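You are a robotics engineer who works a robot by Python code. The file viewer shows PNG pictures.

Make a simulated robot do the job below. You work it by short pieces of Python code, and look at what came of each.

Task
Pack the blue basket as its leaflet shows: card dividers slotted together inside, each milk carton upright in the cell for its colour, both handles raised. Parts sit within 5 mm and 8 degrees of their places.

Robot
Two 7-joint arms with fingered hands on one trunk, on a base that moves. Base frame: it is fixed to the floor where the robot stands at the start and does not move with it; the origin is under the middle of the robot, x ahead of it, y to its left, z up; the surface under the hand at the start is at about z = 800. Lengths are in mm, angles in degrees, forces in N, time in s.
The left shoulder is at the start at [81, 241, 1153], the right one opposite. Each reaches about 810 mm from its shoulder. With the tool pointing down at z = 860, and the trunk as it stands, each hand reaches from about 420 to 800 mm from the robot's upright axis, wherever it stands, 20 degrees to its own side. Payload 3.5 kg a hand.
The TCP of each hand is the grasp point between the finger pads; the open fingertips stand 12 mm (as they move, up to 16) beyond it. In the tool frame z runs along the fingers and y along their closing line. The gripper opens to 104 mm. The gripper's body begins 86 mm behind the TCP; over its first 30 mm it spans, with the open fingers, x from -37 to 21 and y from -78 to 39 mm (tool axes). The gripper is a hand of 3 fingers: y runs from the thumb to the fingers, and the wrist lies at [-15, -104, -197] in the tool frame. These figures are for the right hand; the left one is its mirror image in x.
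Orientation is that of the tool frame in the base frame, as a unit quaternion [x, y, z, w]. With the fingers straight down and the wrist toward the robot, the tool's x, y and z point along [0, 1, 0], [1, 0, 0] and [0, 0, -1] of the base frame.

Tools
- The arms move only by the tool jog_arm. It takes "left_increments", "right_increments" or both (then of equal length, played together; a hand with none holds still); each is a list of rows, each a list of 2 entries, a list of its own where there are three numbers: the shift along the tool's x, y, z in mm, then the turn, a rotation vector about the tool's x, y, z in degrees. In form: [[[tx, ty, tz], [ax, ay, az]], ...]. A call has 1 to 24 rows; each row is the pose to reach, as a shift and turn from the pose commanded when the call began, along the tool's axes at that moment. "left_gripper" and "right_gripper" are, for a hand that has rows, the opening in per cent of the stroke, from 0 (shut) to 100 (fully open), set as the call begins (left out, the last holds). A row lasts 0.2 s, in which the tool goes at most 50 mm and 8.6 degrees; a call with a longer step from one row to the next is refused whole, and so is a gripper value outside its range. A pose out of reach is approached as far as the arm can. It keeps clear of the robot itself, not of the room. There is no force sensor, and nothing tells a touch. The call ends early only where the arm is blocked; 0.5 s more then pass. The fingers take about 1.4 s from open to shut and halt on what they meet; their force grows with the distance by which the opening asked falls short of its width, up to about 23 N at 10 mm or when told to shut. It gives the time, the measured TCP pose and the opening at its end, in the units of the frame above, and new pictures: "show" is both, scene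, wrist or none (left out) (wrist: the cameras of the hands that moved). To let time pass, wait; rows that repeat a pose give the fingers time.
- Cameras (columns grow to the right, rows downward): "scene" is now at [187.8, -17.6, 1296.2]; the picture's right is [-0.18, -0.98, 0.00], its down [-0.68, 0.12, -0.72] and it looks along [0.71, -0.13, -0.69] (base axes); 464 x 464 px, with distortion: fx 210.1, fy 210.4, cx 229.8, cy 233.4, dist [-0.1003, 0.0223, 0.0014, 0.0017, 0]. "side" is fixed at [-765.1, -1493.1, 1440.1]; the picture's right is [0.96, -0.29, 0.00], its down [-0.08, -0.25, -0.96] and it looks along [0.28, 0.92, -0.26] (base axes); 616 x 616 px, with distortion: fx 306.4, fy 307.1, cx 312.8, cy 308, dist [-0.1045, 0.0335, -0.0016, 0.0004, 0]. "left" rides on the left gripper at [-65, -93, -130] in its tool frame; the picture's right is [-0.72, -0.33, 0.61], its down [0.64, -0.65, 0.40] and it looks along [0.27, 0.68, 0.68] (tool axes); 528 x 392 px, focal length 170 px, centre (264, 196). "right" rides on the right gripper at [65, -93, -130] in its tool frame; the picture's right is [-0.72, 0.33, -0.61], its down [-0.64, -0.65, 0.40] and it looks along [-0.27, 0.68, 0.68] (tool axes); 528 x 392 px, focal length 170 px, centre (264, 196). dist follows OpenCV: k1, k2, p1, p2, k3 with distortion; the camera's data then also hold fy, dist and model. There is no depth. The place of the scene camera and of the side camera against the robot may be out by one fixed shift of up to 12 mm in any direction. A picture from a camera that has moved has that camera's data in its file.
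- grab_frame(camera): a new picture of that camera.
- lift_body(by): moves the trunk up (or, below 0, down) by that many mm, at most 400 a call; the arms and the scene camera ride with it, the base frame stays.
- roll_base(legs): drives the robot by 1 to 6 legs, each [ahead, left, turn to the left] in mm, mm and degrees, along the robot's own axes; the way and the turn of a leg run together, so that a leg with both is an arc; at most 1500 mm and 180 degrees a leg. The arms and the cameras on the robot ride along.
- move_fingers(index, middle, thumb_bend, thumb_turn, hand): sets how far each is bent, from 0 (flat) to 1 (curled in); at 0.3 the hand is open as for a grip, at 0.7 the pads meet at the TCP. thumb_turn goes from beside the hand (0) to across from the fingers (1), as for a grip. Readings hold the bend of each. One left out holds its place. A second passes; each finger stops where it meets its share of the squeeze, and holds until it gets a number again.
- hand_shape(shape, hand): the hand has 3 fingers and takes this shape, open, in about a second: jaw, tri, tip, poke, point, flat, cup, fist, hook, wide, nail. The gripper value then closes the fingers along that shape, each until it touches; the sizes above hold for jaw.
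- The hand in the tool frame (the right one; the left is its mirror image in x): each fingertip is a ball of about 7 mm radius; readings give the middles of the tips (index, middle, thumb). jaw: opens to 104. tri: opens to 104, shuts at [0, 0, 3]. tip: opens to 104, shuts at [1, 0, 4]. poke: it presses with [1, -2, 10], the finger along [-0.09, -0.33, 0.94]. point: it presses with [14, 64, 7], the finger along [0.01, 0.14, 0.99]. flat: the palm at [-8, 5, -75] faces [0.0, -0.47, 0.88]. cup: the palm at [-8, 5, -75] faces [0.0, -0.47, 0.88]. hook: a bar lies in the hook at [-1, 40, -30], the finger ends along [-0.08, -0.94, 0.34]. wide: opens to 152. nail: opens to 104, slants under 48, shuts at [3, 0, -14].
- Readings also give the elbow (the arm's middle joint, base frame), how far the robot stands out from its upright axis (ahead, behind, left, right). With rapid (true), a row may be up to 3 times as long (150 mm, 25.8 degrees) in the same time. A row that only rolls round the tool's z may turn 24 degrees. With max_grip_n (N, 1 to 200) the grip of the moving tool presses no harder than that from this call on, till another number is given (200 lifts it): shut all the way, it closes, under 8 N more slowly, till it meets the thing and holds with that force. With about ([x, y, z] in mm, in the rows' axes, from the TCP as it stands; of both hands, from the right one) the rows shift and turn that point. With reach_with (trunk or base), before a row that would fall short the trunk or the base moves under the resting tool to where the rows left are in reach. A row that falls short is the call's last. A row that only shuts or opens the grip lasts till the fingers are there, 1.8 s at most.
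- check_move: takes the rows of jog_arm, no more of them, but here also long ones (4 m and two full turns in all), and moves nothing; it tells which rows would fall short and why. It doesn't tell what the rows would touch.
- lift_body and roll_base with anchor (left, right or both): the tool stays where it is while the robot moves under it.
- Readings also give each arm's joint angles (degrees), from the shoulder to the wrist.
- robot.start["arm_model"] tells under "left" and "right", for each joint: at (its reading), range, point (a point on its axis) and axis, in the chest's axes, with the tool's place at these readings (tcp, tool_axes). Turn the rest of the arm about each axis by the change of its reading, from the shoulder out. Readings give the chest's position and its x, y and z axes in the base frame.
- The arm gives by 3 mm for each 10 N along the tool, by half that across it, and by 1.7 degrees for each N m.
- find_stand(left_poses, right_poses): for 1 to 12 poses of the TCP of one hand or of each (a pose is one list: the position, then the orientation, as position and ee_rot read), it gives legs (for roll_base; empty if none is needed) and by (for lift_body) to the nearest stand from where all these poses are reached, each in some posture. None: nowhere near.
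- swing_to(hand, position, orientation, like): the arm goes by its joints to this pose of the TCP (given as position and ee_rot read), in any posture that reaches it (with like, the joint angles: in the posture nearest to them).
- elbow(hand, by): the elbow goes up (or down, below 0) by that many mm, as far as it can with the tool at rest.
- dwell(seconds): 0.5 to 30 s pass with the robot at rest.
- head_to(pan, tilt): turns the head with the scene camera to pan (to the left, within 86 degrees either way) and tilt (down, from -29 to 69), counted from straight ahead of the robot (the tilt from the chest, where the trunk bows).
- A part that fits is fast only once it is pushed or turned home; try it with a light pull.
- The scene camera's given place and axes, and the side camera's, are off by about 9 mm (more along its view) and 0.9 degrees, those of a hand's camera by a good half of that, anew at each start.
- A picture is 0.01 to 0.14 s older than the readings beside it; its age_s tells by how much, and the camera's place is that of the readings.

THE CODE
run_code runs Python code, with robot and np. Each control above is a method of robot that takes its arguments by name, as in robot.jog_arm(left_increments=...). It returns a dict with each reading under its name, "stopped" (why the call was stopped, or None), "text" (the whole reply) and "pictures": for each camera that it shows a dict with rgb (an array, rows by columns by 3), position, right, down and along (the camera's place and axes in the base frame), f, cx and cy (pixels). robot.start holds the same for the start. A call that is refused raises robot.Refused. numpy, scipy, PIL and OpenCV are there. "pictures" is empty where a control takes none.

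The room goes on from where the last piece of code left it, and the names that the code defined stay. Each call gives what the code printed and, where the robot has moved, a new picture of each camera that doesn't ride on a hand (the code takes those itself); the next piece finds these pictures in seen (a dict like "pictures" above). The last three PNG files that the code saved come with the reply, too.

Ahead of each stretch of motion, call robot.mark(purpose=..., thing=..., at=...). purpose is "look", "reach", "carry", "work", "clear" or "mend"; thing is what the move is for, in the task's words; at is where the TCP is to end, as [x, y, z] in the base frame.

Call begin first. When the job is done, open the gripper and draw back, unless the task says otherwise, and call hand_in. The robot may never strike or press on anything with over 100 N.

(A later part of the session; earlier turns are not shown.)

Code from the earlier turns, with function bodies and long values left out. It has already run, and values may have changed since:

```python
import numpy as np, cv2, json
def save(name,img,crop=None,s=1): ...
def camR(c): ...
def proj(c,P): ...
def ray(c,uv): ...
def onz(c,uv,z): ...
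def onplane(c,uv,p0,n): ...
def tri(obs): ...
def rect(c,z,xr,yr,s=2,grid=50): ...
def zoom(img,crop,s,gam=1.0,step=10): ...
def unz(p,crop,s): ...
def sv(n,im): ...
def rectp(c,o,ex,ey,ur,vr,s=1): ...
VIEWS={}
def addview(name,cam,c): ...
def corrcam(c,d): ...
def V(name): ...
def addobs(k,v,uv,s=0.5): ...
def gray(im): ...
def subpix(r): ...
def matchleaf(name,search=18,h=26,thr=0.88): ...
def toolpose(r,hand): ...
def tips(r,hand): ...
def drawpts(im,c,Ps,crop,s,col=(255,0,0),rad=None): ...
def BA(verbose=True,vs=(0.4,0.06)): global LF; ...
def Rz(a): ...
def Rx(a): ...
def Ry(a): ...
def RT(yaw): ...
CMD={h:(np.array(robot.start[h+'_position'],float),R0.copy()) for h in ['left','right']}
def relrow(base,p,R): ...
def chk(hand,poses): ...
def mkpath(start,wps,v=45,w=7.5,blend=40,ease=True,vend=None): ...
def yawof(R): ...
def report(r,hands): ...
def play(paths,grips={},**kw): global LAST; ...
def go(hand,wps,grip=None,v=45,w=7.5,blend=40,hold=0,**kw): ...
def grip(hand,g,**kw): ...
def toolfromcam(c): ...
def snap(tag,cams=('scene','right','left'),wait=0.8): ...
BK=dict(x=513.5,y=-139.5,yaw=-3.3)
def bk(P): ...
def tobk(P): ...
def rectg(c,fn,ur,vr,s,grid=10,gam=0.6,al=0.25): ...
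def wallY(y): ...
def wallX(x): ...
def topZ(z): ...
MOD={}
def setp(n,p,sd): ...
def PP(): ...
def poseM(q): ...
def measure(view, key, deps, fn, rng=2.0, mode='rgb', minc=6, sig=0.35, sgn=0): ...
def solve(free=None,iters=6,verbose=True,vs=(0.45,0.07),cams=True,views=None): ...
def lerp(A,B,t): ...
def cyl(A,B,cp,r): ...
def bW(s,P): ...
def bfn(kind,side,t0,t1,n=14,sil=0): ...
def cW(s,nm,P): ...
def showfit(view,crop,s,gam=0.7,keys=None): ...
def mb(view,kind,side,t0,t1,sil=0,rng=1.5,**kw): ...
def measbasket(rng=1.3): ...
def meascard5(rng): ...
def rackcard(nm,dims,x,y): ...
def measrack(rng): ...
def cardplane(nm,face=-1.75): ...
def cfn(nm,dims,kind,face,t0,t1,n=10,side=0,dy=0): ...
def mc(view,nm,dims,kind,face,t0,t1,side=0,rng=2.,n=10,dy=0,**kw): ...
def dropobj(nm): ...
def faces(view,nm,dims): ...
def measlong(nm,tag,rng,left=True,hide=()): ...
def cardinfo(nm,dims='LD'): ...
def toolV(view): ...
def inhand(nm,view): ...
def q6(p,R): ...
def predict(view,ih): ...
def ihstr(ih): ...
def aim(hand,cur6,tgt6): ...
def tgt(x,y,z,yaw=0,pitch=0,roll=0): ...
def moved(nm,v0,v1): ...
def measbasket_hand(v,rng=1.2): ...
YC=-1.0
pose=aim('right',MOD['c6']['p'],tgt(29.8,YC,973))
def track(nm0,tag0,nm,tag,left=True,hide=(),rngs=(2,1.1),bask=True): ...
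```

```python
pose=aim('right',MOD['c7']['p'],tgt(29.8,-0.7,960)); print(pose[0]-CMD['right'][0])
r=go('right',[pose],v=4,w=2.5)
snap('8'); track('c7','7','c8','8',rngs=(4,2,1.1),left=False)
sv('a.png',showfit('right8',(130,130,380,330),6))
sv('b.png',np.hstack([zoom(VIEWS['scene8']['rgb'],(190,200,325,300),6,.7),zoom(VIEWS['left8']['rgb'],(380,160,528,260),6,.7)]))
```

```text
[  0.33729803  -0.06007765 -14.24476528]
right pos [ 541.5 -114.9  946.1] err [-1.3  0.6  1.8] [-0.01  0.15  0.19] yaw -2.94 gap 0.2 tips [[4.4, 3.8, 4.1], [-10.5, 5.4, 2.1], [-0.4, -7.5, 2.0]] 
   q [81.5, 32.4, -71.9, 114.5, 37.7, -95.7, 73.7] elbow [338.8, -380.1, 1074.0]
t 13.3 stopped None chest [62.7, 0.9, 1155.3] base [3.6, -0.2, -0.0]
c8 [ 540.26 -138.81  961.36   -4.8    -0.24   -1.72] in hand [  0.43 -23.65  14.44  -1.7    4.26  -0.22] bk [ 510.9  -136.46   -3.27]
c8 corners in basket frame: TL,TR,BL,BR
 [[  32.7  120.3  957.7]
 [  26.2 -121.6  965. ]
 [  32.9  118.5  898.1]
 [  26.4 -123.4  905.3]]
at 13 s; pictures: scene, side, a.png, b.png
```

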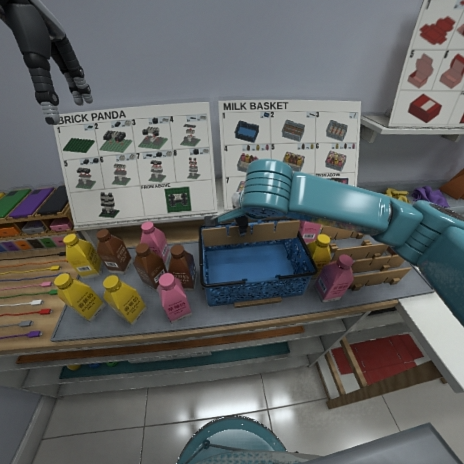

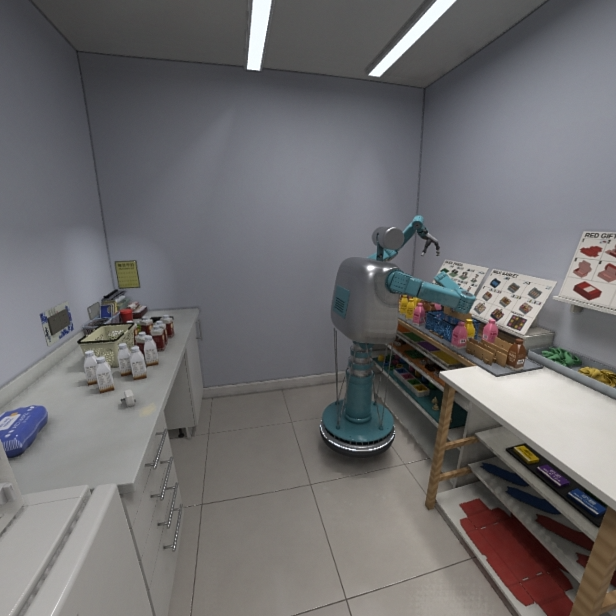

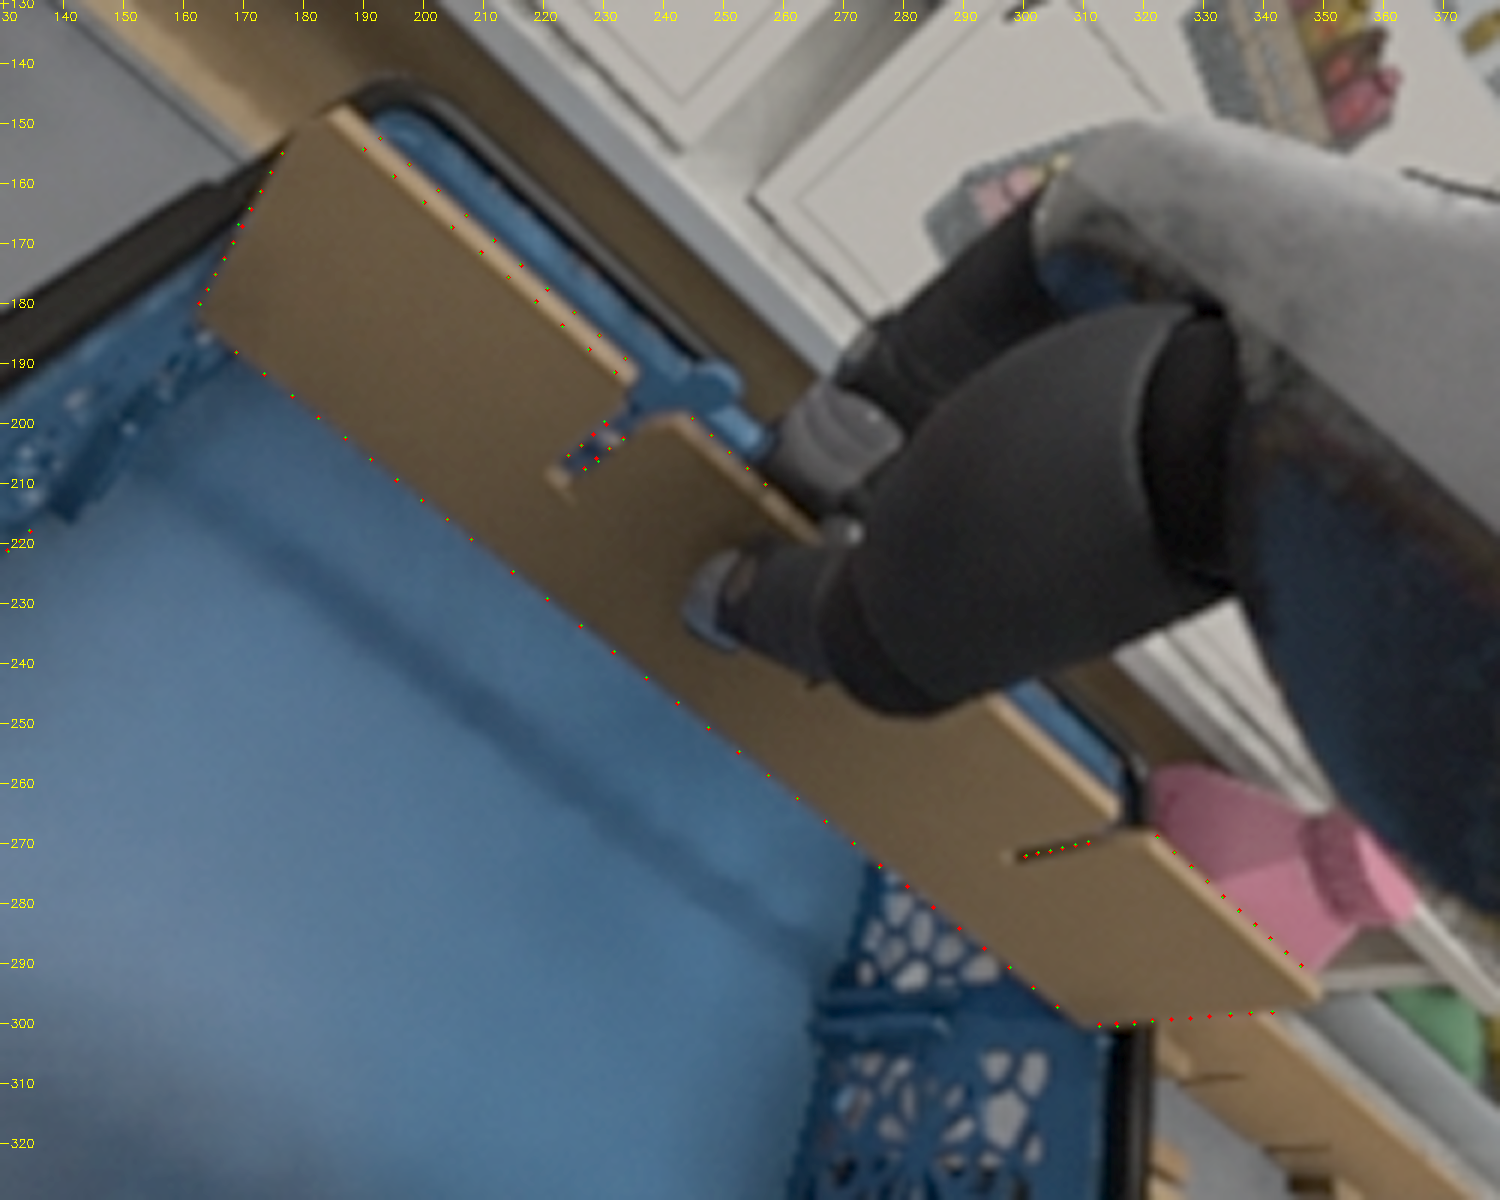

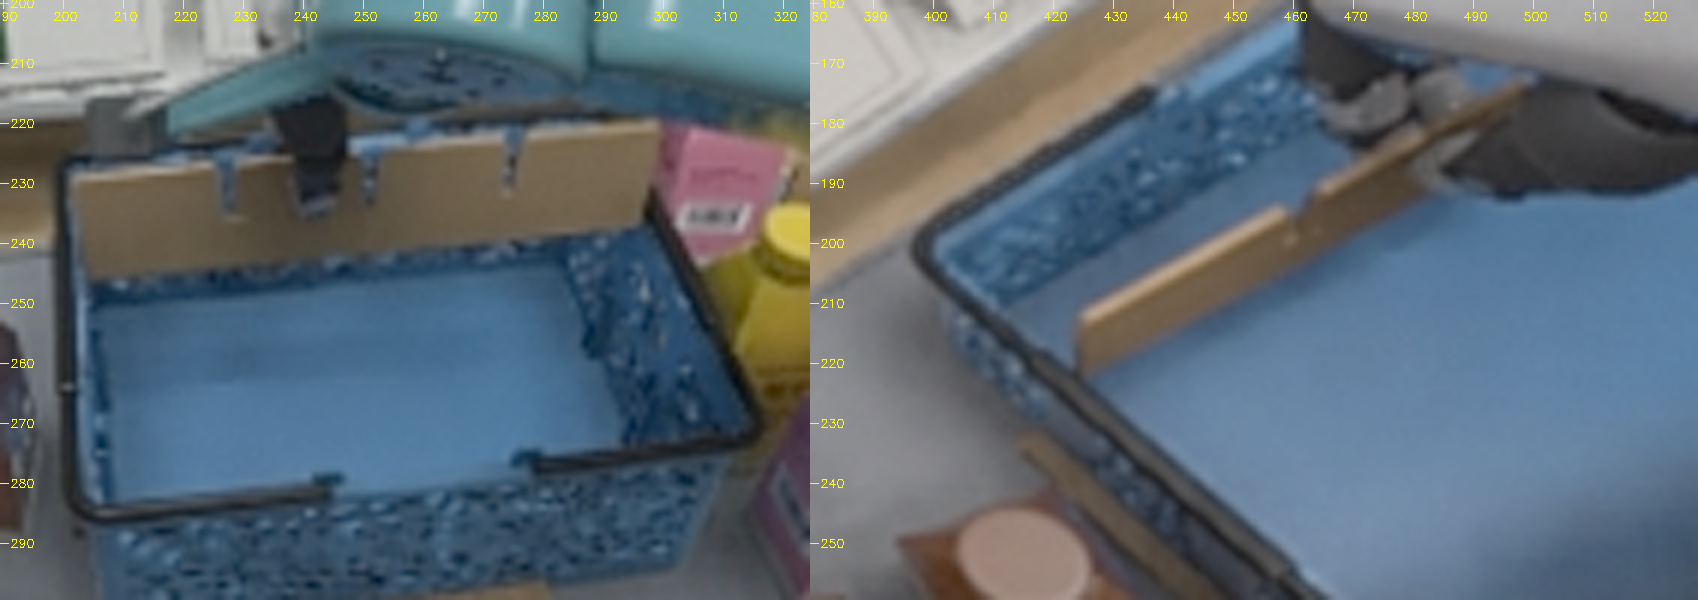

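```python
for g in (2,1.1):
    measlong('c8','8',g,left=True,hide=[('left','endL')]); solve(free=['c8'],cams=False,verbose=0)
print(MOD['c8']['p'],MOD['c8']['post']); cardinfo('c8')
sv('a.png',np.vstack([np.hstack([zoom(VIEWS['right'+t]['rgb'],cr,14,.6,5) for cr in [(150,160,190,200),(290,280,330,320)]]) for t in '78']))
sv('b.png',np.vstack([np.hstack([zoom(VIEWS['scene'+t]['rgb'],cr,16,.6,5) for cr in [(192,220,222,255),(280,212,310,247)]]) for t in '78']))
sv('c.png',np.hstack([zoom(VIEWS['left'+t]['rgb'],(405,195,445,235),16,.6,5) for t in '78']))
```

```text
[ 540.1259391  -138.84494116  961.45600515   -4.71363642   -0.38874182   -1.64356557] [0.14948962 0.13214462 0.19800634 0.07864885 0.1666536  0.12030506]
c8 corners in basket frame: TL,TR,BL,BR
 [[  32.4  120.3  958. ]
 [  26.2 -121.7  964.9]
 [  32.8  118.5  898.3]
 [  26.6 -123.4  905.3]]
at 13 s; pictures: a.png, b.png, c.png
```

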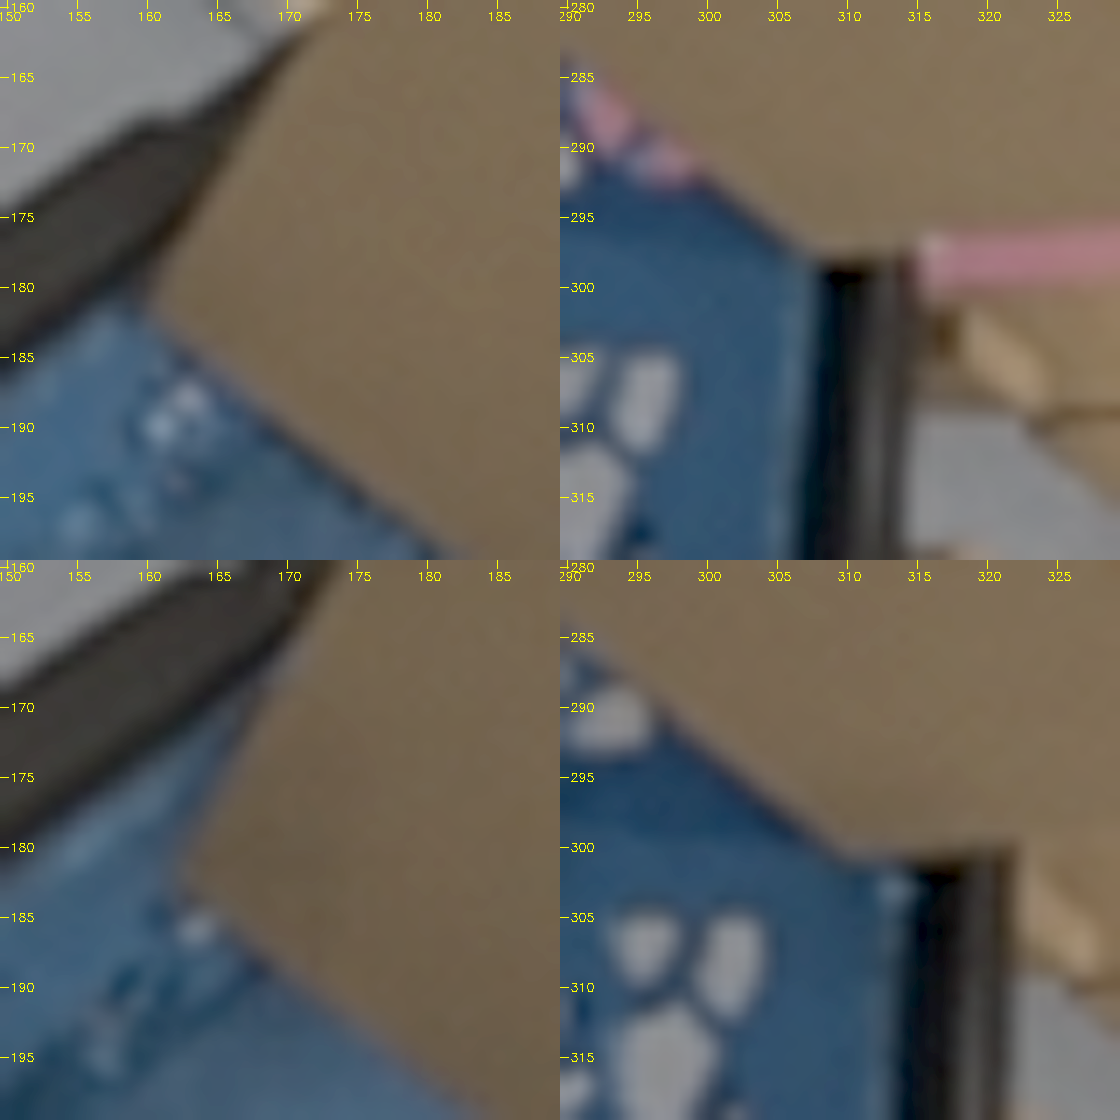

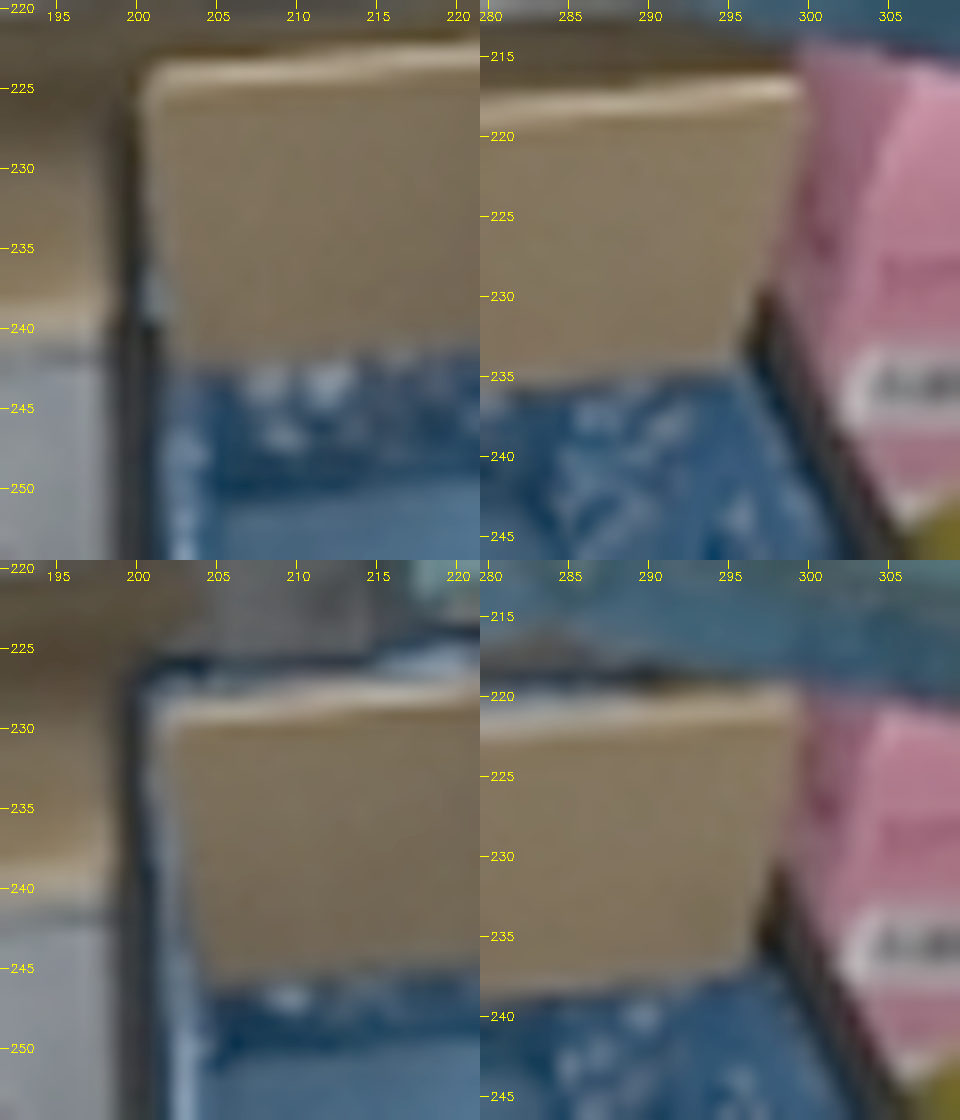

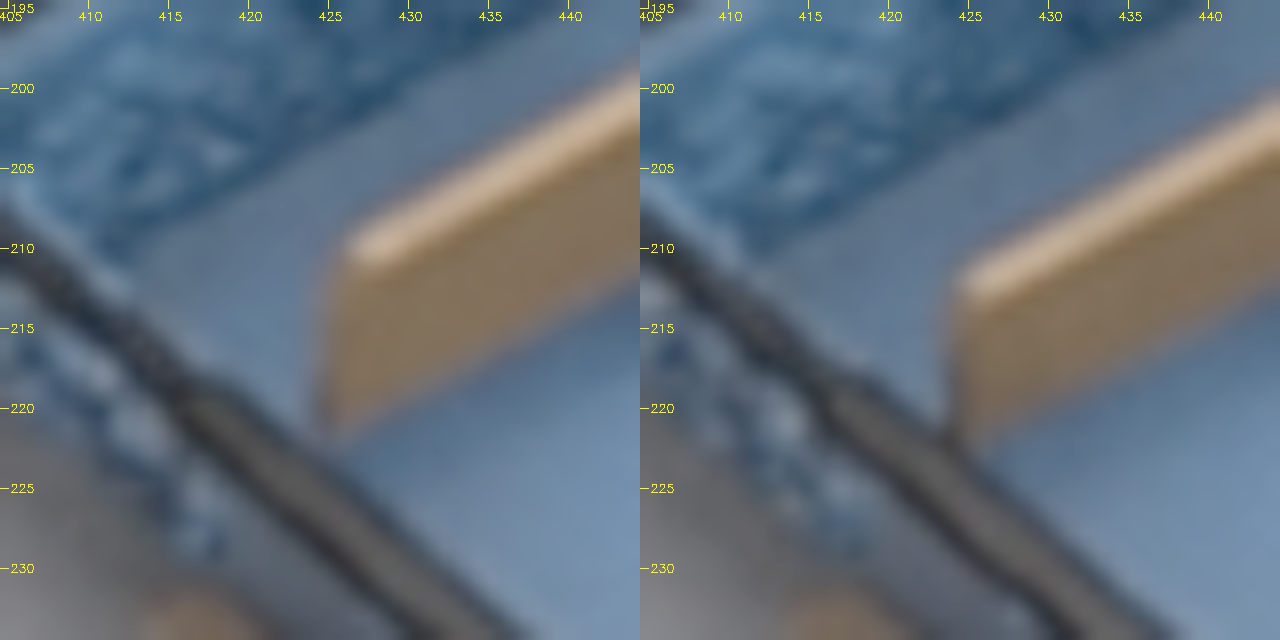

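```python
def shift(v0,v1,box,mode=cv2.MOTION_TRANSLATION):
    x0,y0,x1,y1=box; a=gray(VIEWS[v0]['rgb']); b=gray(VIEWS[v1]['rgb'])
    W=np.array([[1,0,x0],[0,1,y0]],np.float32)
    cc,W=cv2.findTransformECC(a[y0:y1,x0:x1].copy(),b,W,mode,(3,100,1e-5),None,3)
    return np.round([W[0,2]-x0,W[1,2]-y0,cc],2)
for t in '5678':
    print(t,'scene basketL',shift('scene0','scene'+t,(196,272,250,310)),'basketR',shift('scene0','scene'+t,(268,265,312,297)),'ref',shift('scene0','scene'+t,(140,240,195,320)),' left basket',shift('left0','left'+t,(440,245,520,292)),'ref',shift('left0','left'+t,(390,240,436,280)))
sv('a.png',np.hstack([rectg(V(v),wallY(-122.5),(60,0),(935,855),9,5,0.6,0.12) for v in ['right6','right7','right8']]))
```

```text
5 scene basketL [ 0.11 -0.28  0.98] basketR [-0.5  -0.25  0.95] ref [-0.07 -0.06  1.  ]  left basket [-0.32 -0.46  0.94] ref [ 0.06 -0.01  1.  ]
6 scene basketL [ 0.15 -0.14  0.98] basketR [-0.38 -0.28  0.96] ref [-0.12 -0.09  1.  ]  left basket [-0.61 -0.51  0.89] ref [ 0.03 -0.01  1.  ]
7 scene basketL [ 0.22 -0.18  0.98] basketR [-0.31 -0.28  0.96] ref [-0.05 -0.11  1.  ]  left basket [-0.45 -0.48  0.9 ] ref [0.13 0.02 1.  ]
8 scene basketL [ 0.48 -0.26  0.98] basketR [-0.05 -0.35  0.96] ref [ 0.   -0.13  1.  ]  left basket [-0.24 -0.72  0.88] ref [ 0.14 -0.    1.  ]
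at 13 s; pictures: a.png
```

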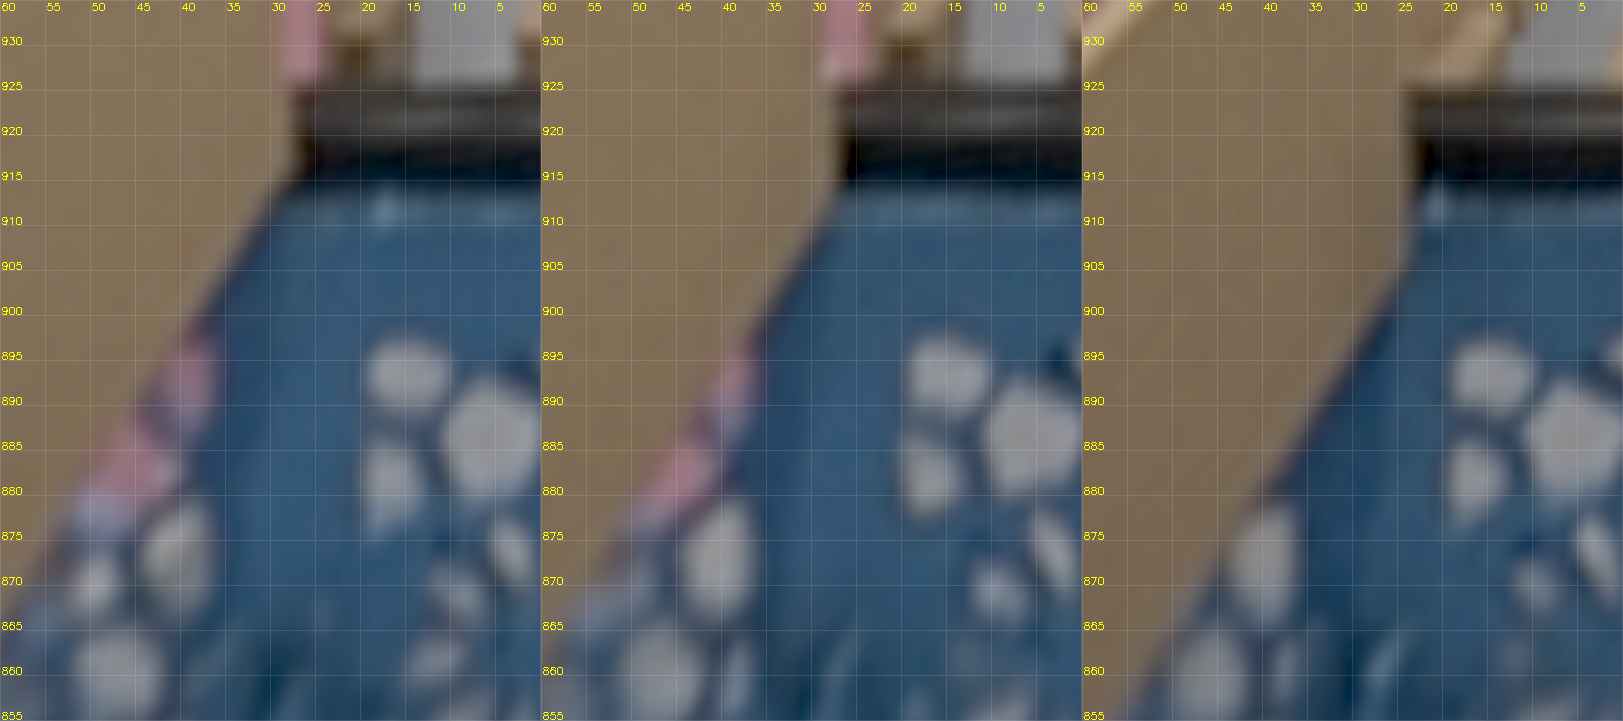

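```python
cur=MOD['c8']['p']; pose=aim('right',cur,tgt(29.5,-1.0,cur[2],yaw=-0.35,pitch=0,roll=-0.3)); print(pose[0]-CMD['right'][0])
r=go('right',[pose],v=4,w=0.7)
snap('9'); track('c8','8','c9','9',rngs=(4,2,1.1),left=True,hide=[('left','endL')],bask=False)
sv('a.png',showfit('right9',(130,130,380,330),6))
sv('b.png',np.hstack([rectg(V(v),wallY(-122.5),(60,0),(935,855),9,5,0.6,0.12) for v in ['right8','right9']]))
```

```text
[-0.37252222  0.15094176  0.55064391]
right pos [ 543.5 -115.4  945.7] err [ 1.1 -0.   0.8] [-0.2   0.09  0.03] yaw -2.09 gap 0.2 tips [[4.4, 3.8, 4.1], [-10.5, 5.4, 2.1], [-0.4, -7.5, 2.0]] 
   q [81.0, 33.3, -71.2, 114.6, 38.3, -93.9, 72.9] elbow [337.4, -383.6, 1072.8]
t 14.2 stopped None chest [62.8, 0.7, 1155.3] base [3.6, -0.2, -0.0]
c9 [ 541.26 -139.48  959.98   -2.8    -0.09   -0.09] in hand [  0.82 -24.12  14.35  -0.66   4.04   0.38] bk [ 510.76 -136.57   -3.22]
c9 corners in basket frame: TL,TR,BL,BR
 [[  29.7  119.9  959.8]
 [  31.5 -122.3  960.2]
 [  29.8  119.8  900. ]
 [  31.6 -122.4  900.4]]
at 14 s; pictures: scene, side, a.png, b.png
```

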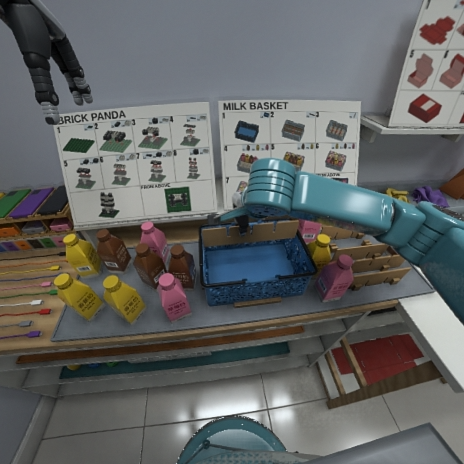

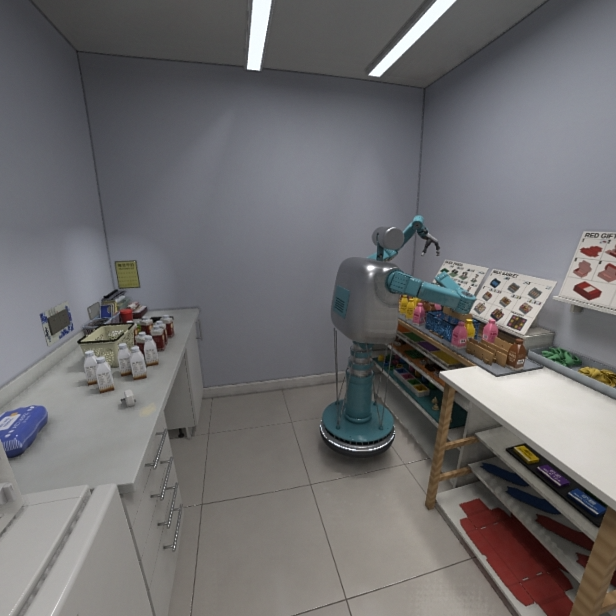

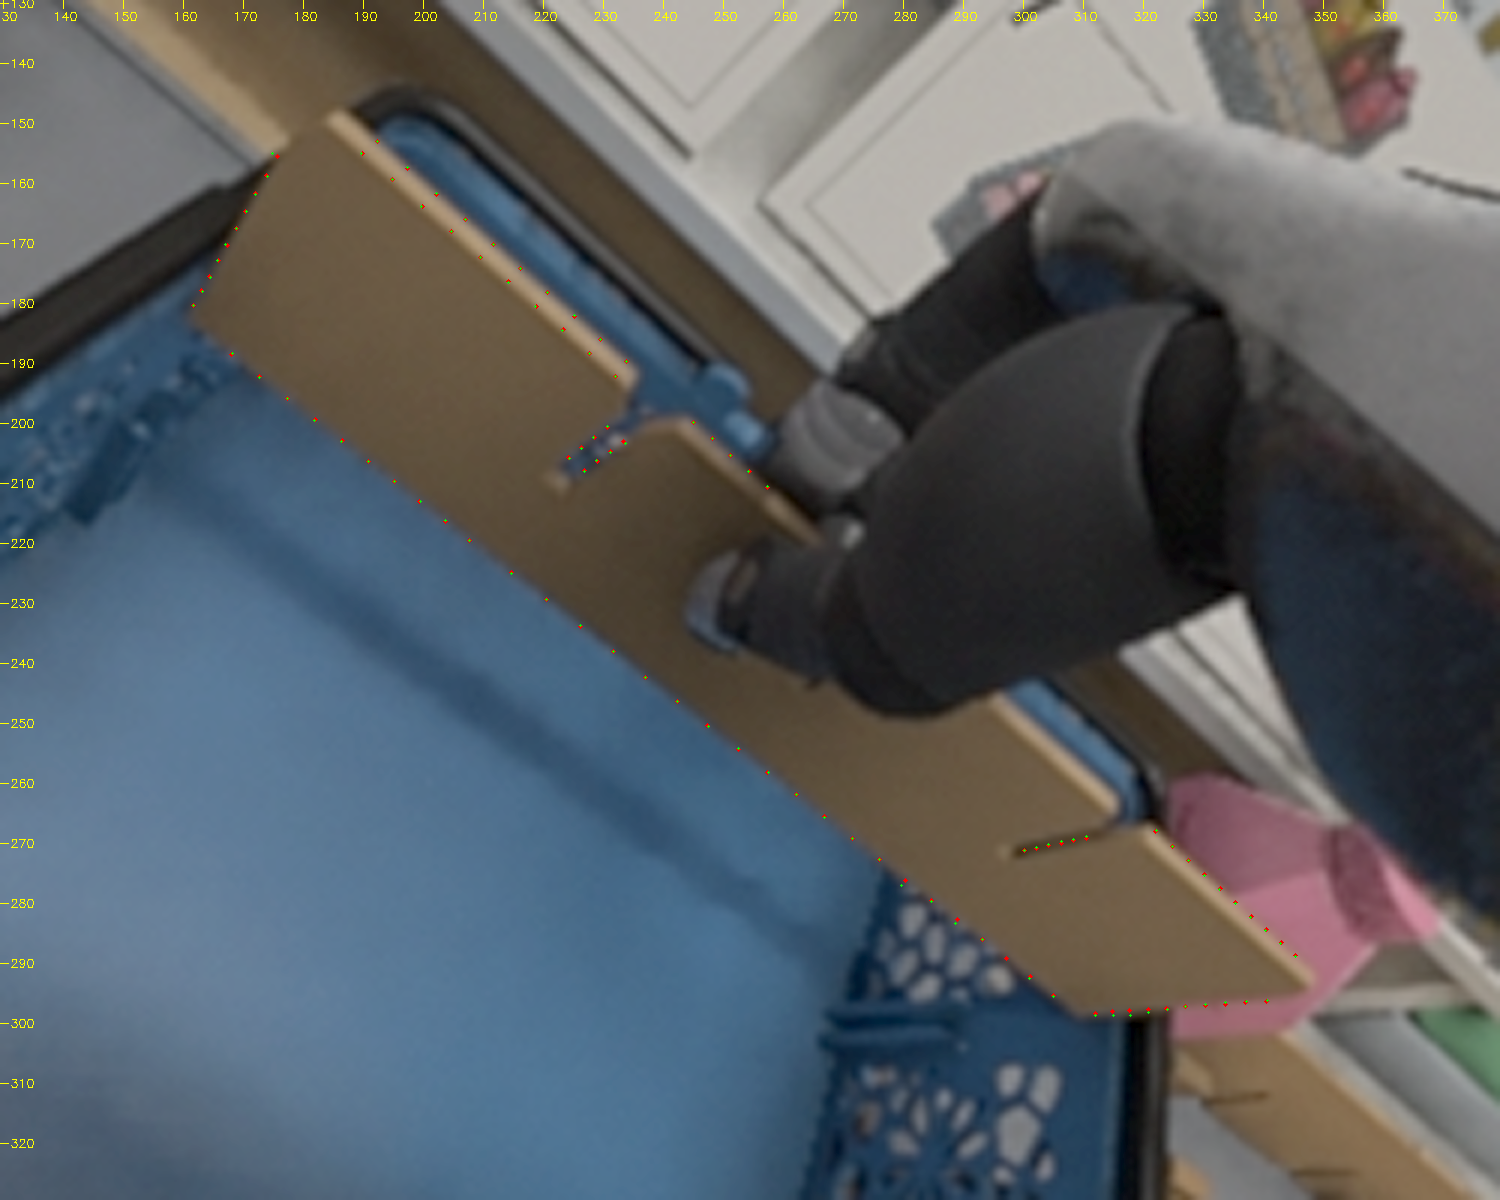

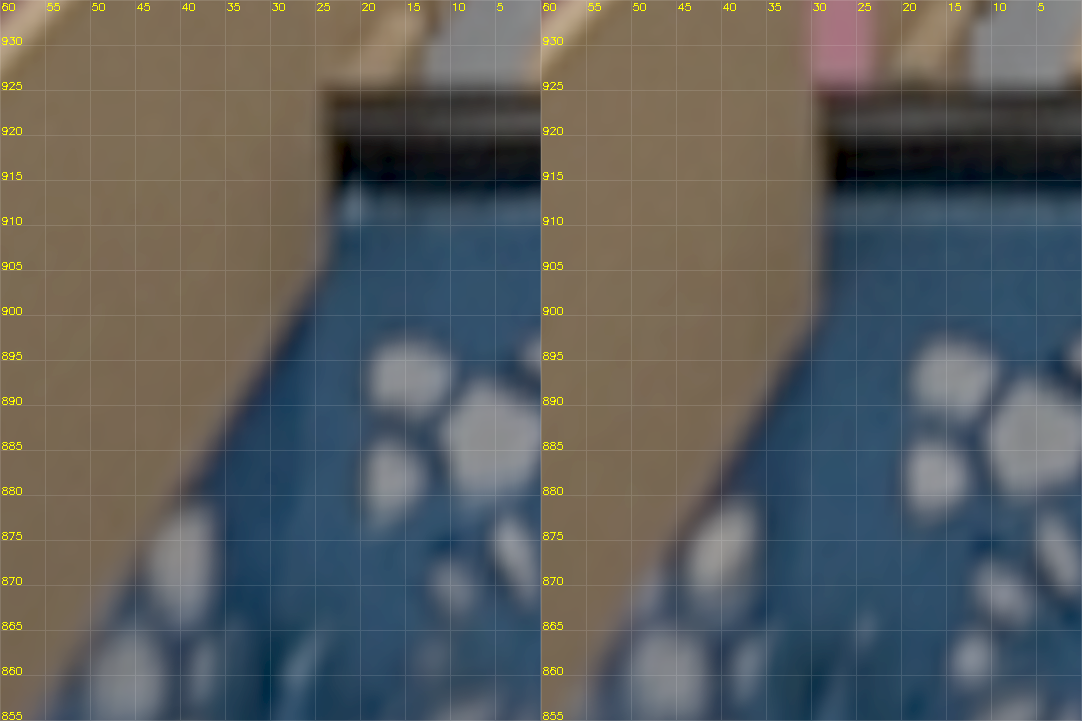

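```python
cur=MOD['c9']['p']; p1=aim('right',cur,tgt(29.9,-0.6,955)); p2=aim('right',cur,tgt(29.9,-0.6,930)); print(p2[0]-CMD['right'][0])
r=go('right',[p1,p2],v=7,w=0.7,blend=3)
snap('10'); track('c9','9','c10','10',rngs=(4,2,1.1),left=False,hide=[('scene','botL'),('scene','botR'),('scene','topL'),('scene','topR')],bask=False)
sv('a.png',showfit('right10',(130,130,380,330),6))
sv('b.png',np.hstack([rectg(V(v),wallY(-119),(60,0),(905,825),9,5,0.6,0.12) for v in ['right10']]+[rectg(V('right10'),topZ(866),(135,105),(60,0),12,5,0.6,0.12)]))
```

```text
[ -0.52854638   0.63728375 -29.93875295]
right pos [ 542.8 -114.6  914.2] err [ 0.9  0.1 -0.8] [-0.27 -0.17 -0.28] yaw -2.82 gap 0.2 tips [[4.4, 3.8, 4.1], [-10.5, 5.4, 2.1], [-0.4, -7.5, 2.0]] 
   q [77.4, 33.4, -73.2, 114.2, 34.0, -91.5, 74.5] elbow [332.6, -383.7, 1057.7]
t 16.0 stopped None chest [62.7, 0.7, 1155.3] base [3.6, -0.2, -0.0]
c10 [ 539.03 -138.24  930.33   -3.19   -0.63    0.23] in hand [ -0.13 -23.72  15.57  -0.5    3.64   0.51] bk [ 510.93 -136.56   -3.22]
c10 corners in basket frame: TL,TR,BL,BR
 [[  28.1  121.1  930.8]
 [  28.2 -121.3  929.8]
 [  28.8  121.4  871. ]
 [  28.9 -121.1  870. ]]
at 16 s; pictures: scene, side, a.png, b.png
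```

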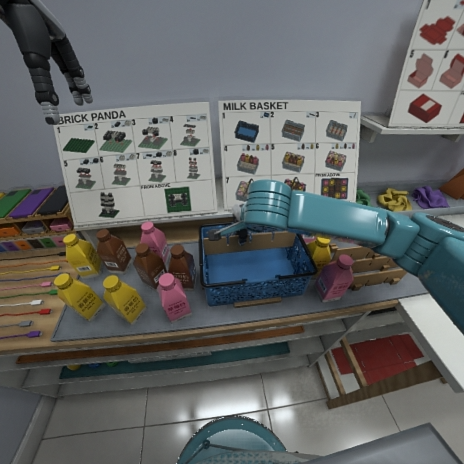

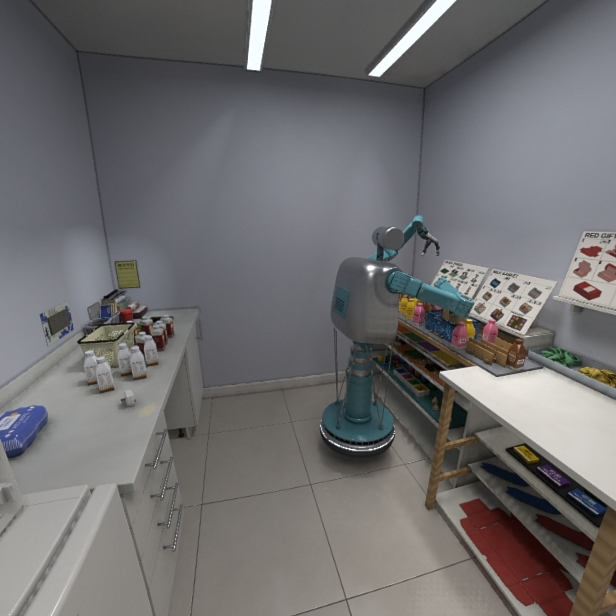

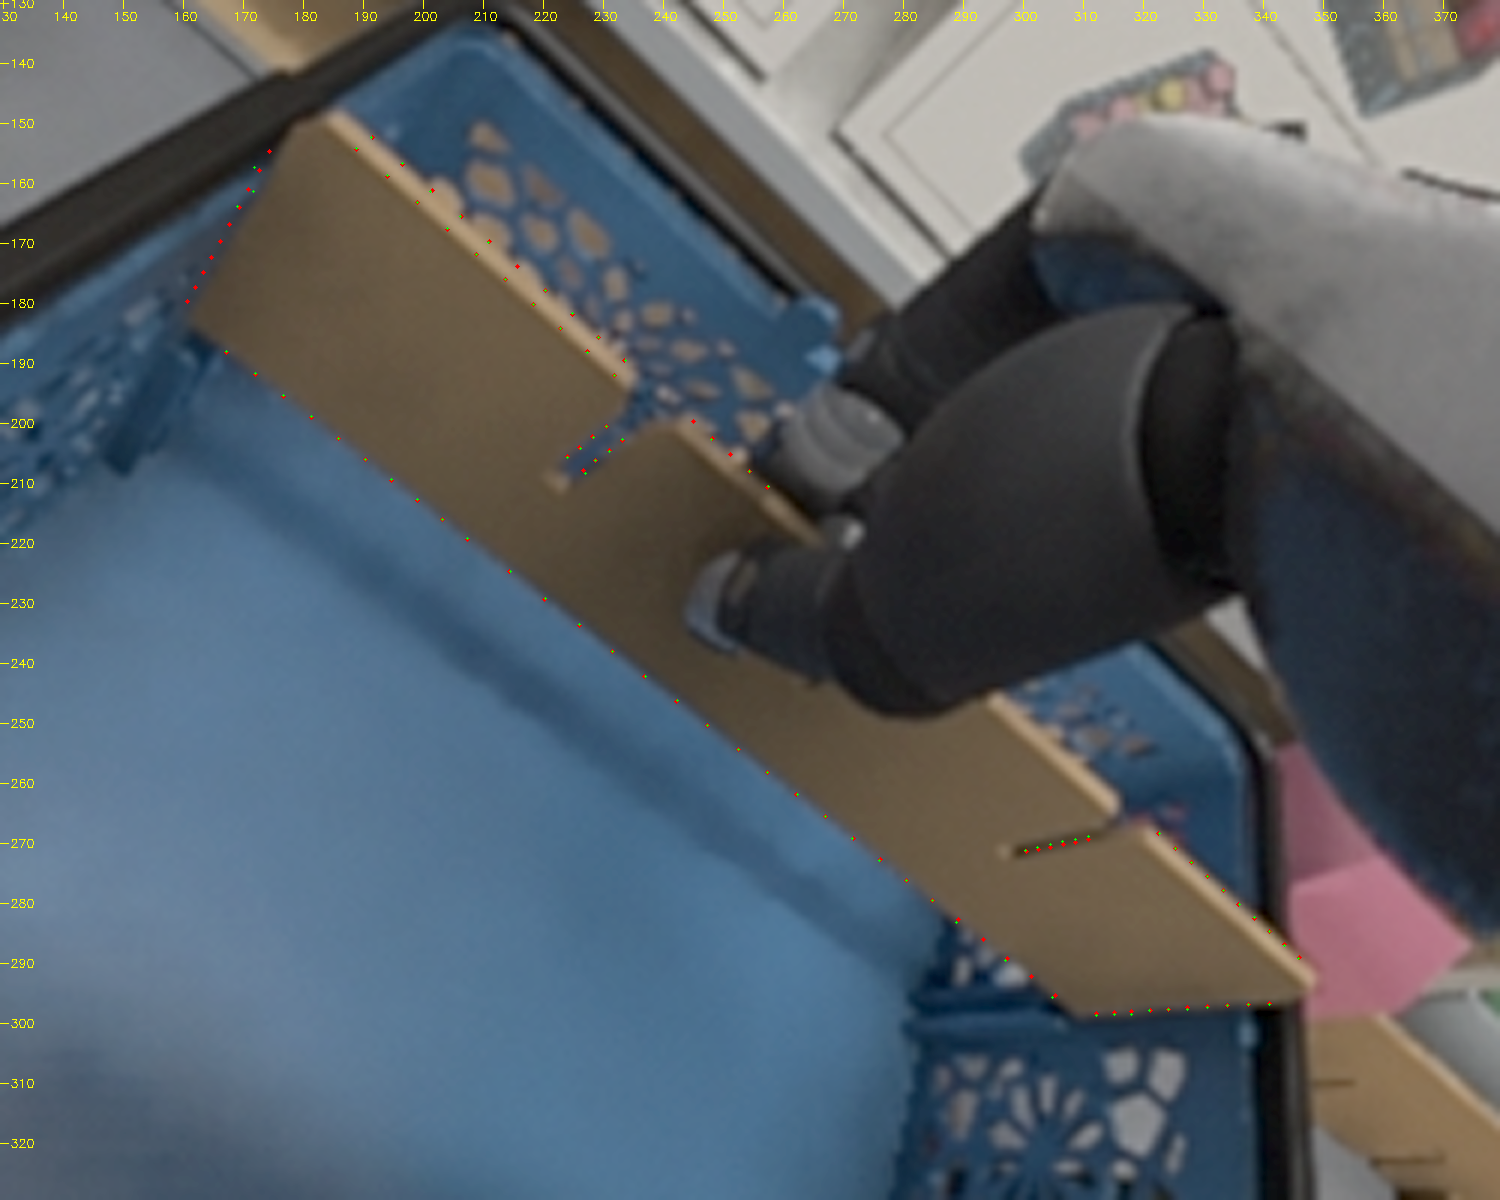

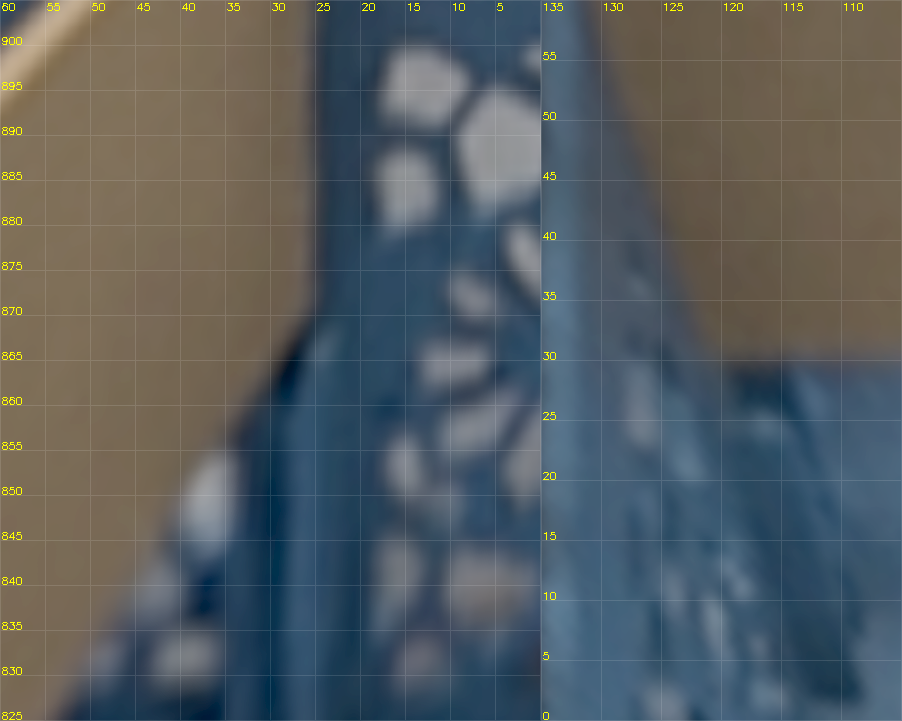

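```python
cur=MOD['c10']['p']; p1=aim('right',cur,tgt(29.8,-0.4,928,pitch=-0.3)); p2=aim('right',cur,tgt(29.8,-0.4,900,pitch=-0.3)); print(p2[0]-CMD['right'][0])
r=go('right',[p1,p2],v=6,w=0.7,blend=1)
HS=[('scene',k) for k in ['botL','botR','topL','topR','endL','endR','slot1','slot0','slot-1']]
snap('11'); track('c10','10','c11','11',rngs=(4,2,1.1),left=False,hide=HS+[('right','endL')],bask=False)
sv('a.png',showfit('right11',(130,110,380,330),6))
sv('b.png',np.hstack([zoom(VIEWS['scene11']['rgb'],(190,200,325,300),6,.7),zoom(VIEWS['left11']['rgb'],(380,160,528,260),6,.7)]))
```

```text
[  1.54483902  -0.44660254 -30.43735354]
right pos [ 543.2 -114.6  886.7] err [-0.3  0.6  2.2] [ 0.11 -0.03 -0.24] yaw -2.83 gap 0.2 tips [[4.4, 3.8, 4.1], [-10.5, 5.4, 2.1], [-0.4, -7.5, 2.0]] 
   q [74.5, 33.4, -74.5, 112.4, 31.2, -88.6, 74.7] elbow [325.3, -384.0, 1043.8]
t 17.9 stopped None chest [62.7, 0.7, 1155.3] base [3.6, -0.2, -0.0]
c11 [ 542.87 -139.74  901.2    -3.4     0.43    0.07] in hand [  0.88 -24.06  14.4   -0.68   4.33   0.34] bk [ 511.05 -136.58   -3.21]
c11 corners in basket frame: TL,TR,BL,BR
 [[  32.4  119.9  901.3]
 [  31.5 -122.6  901. ]
 [  31.9  120.   841.5]
 [  31.1 -122.6  841.2]]
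at 18 s; pictures: scene, side, a.png, b.png
```

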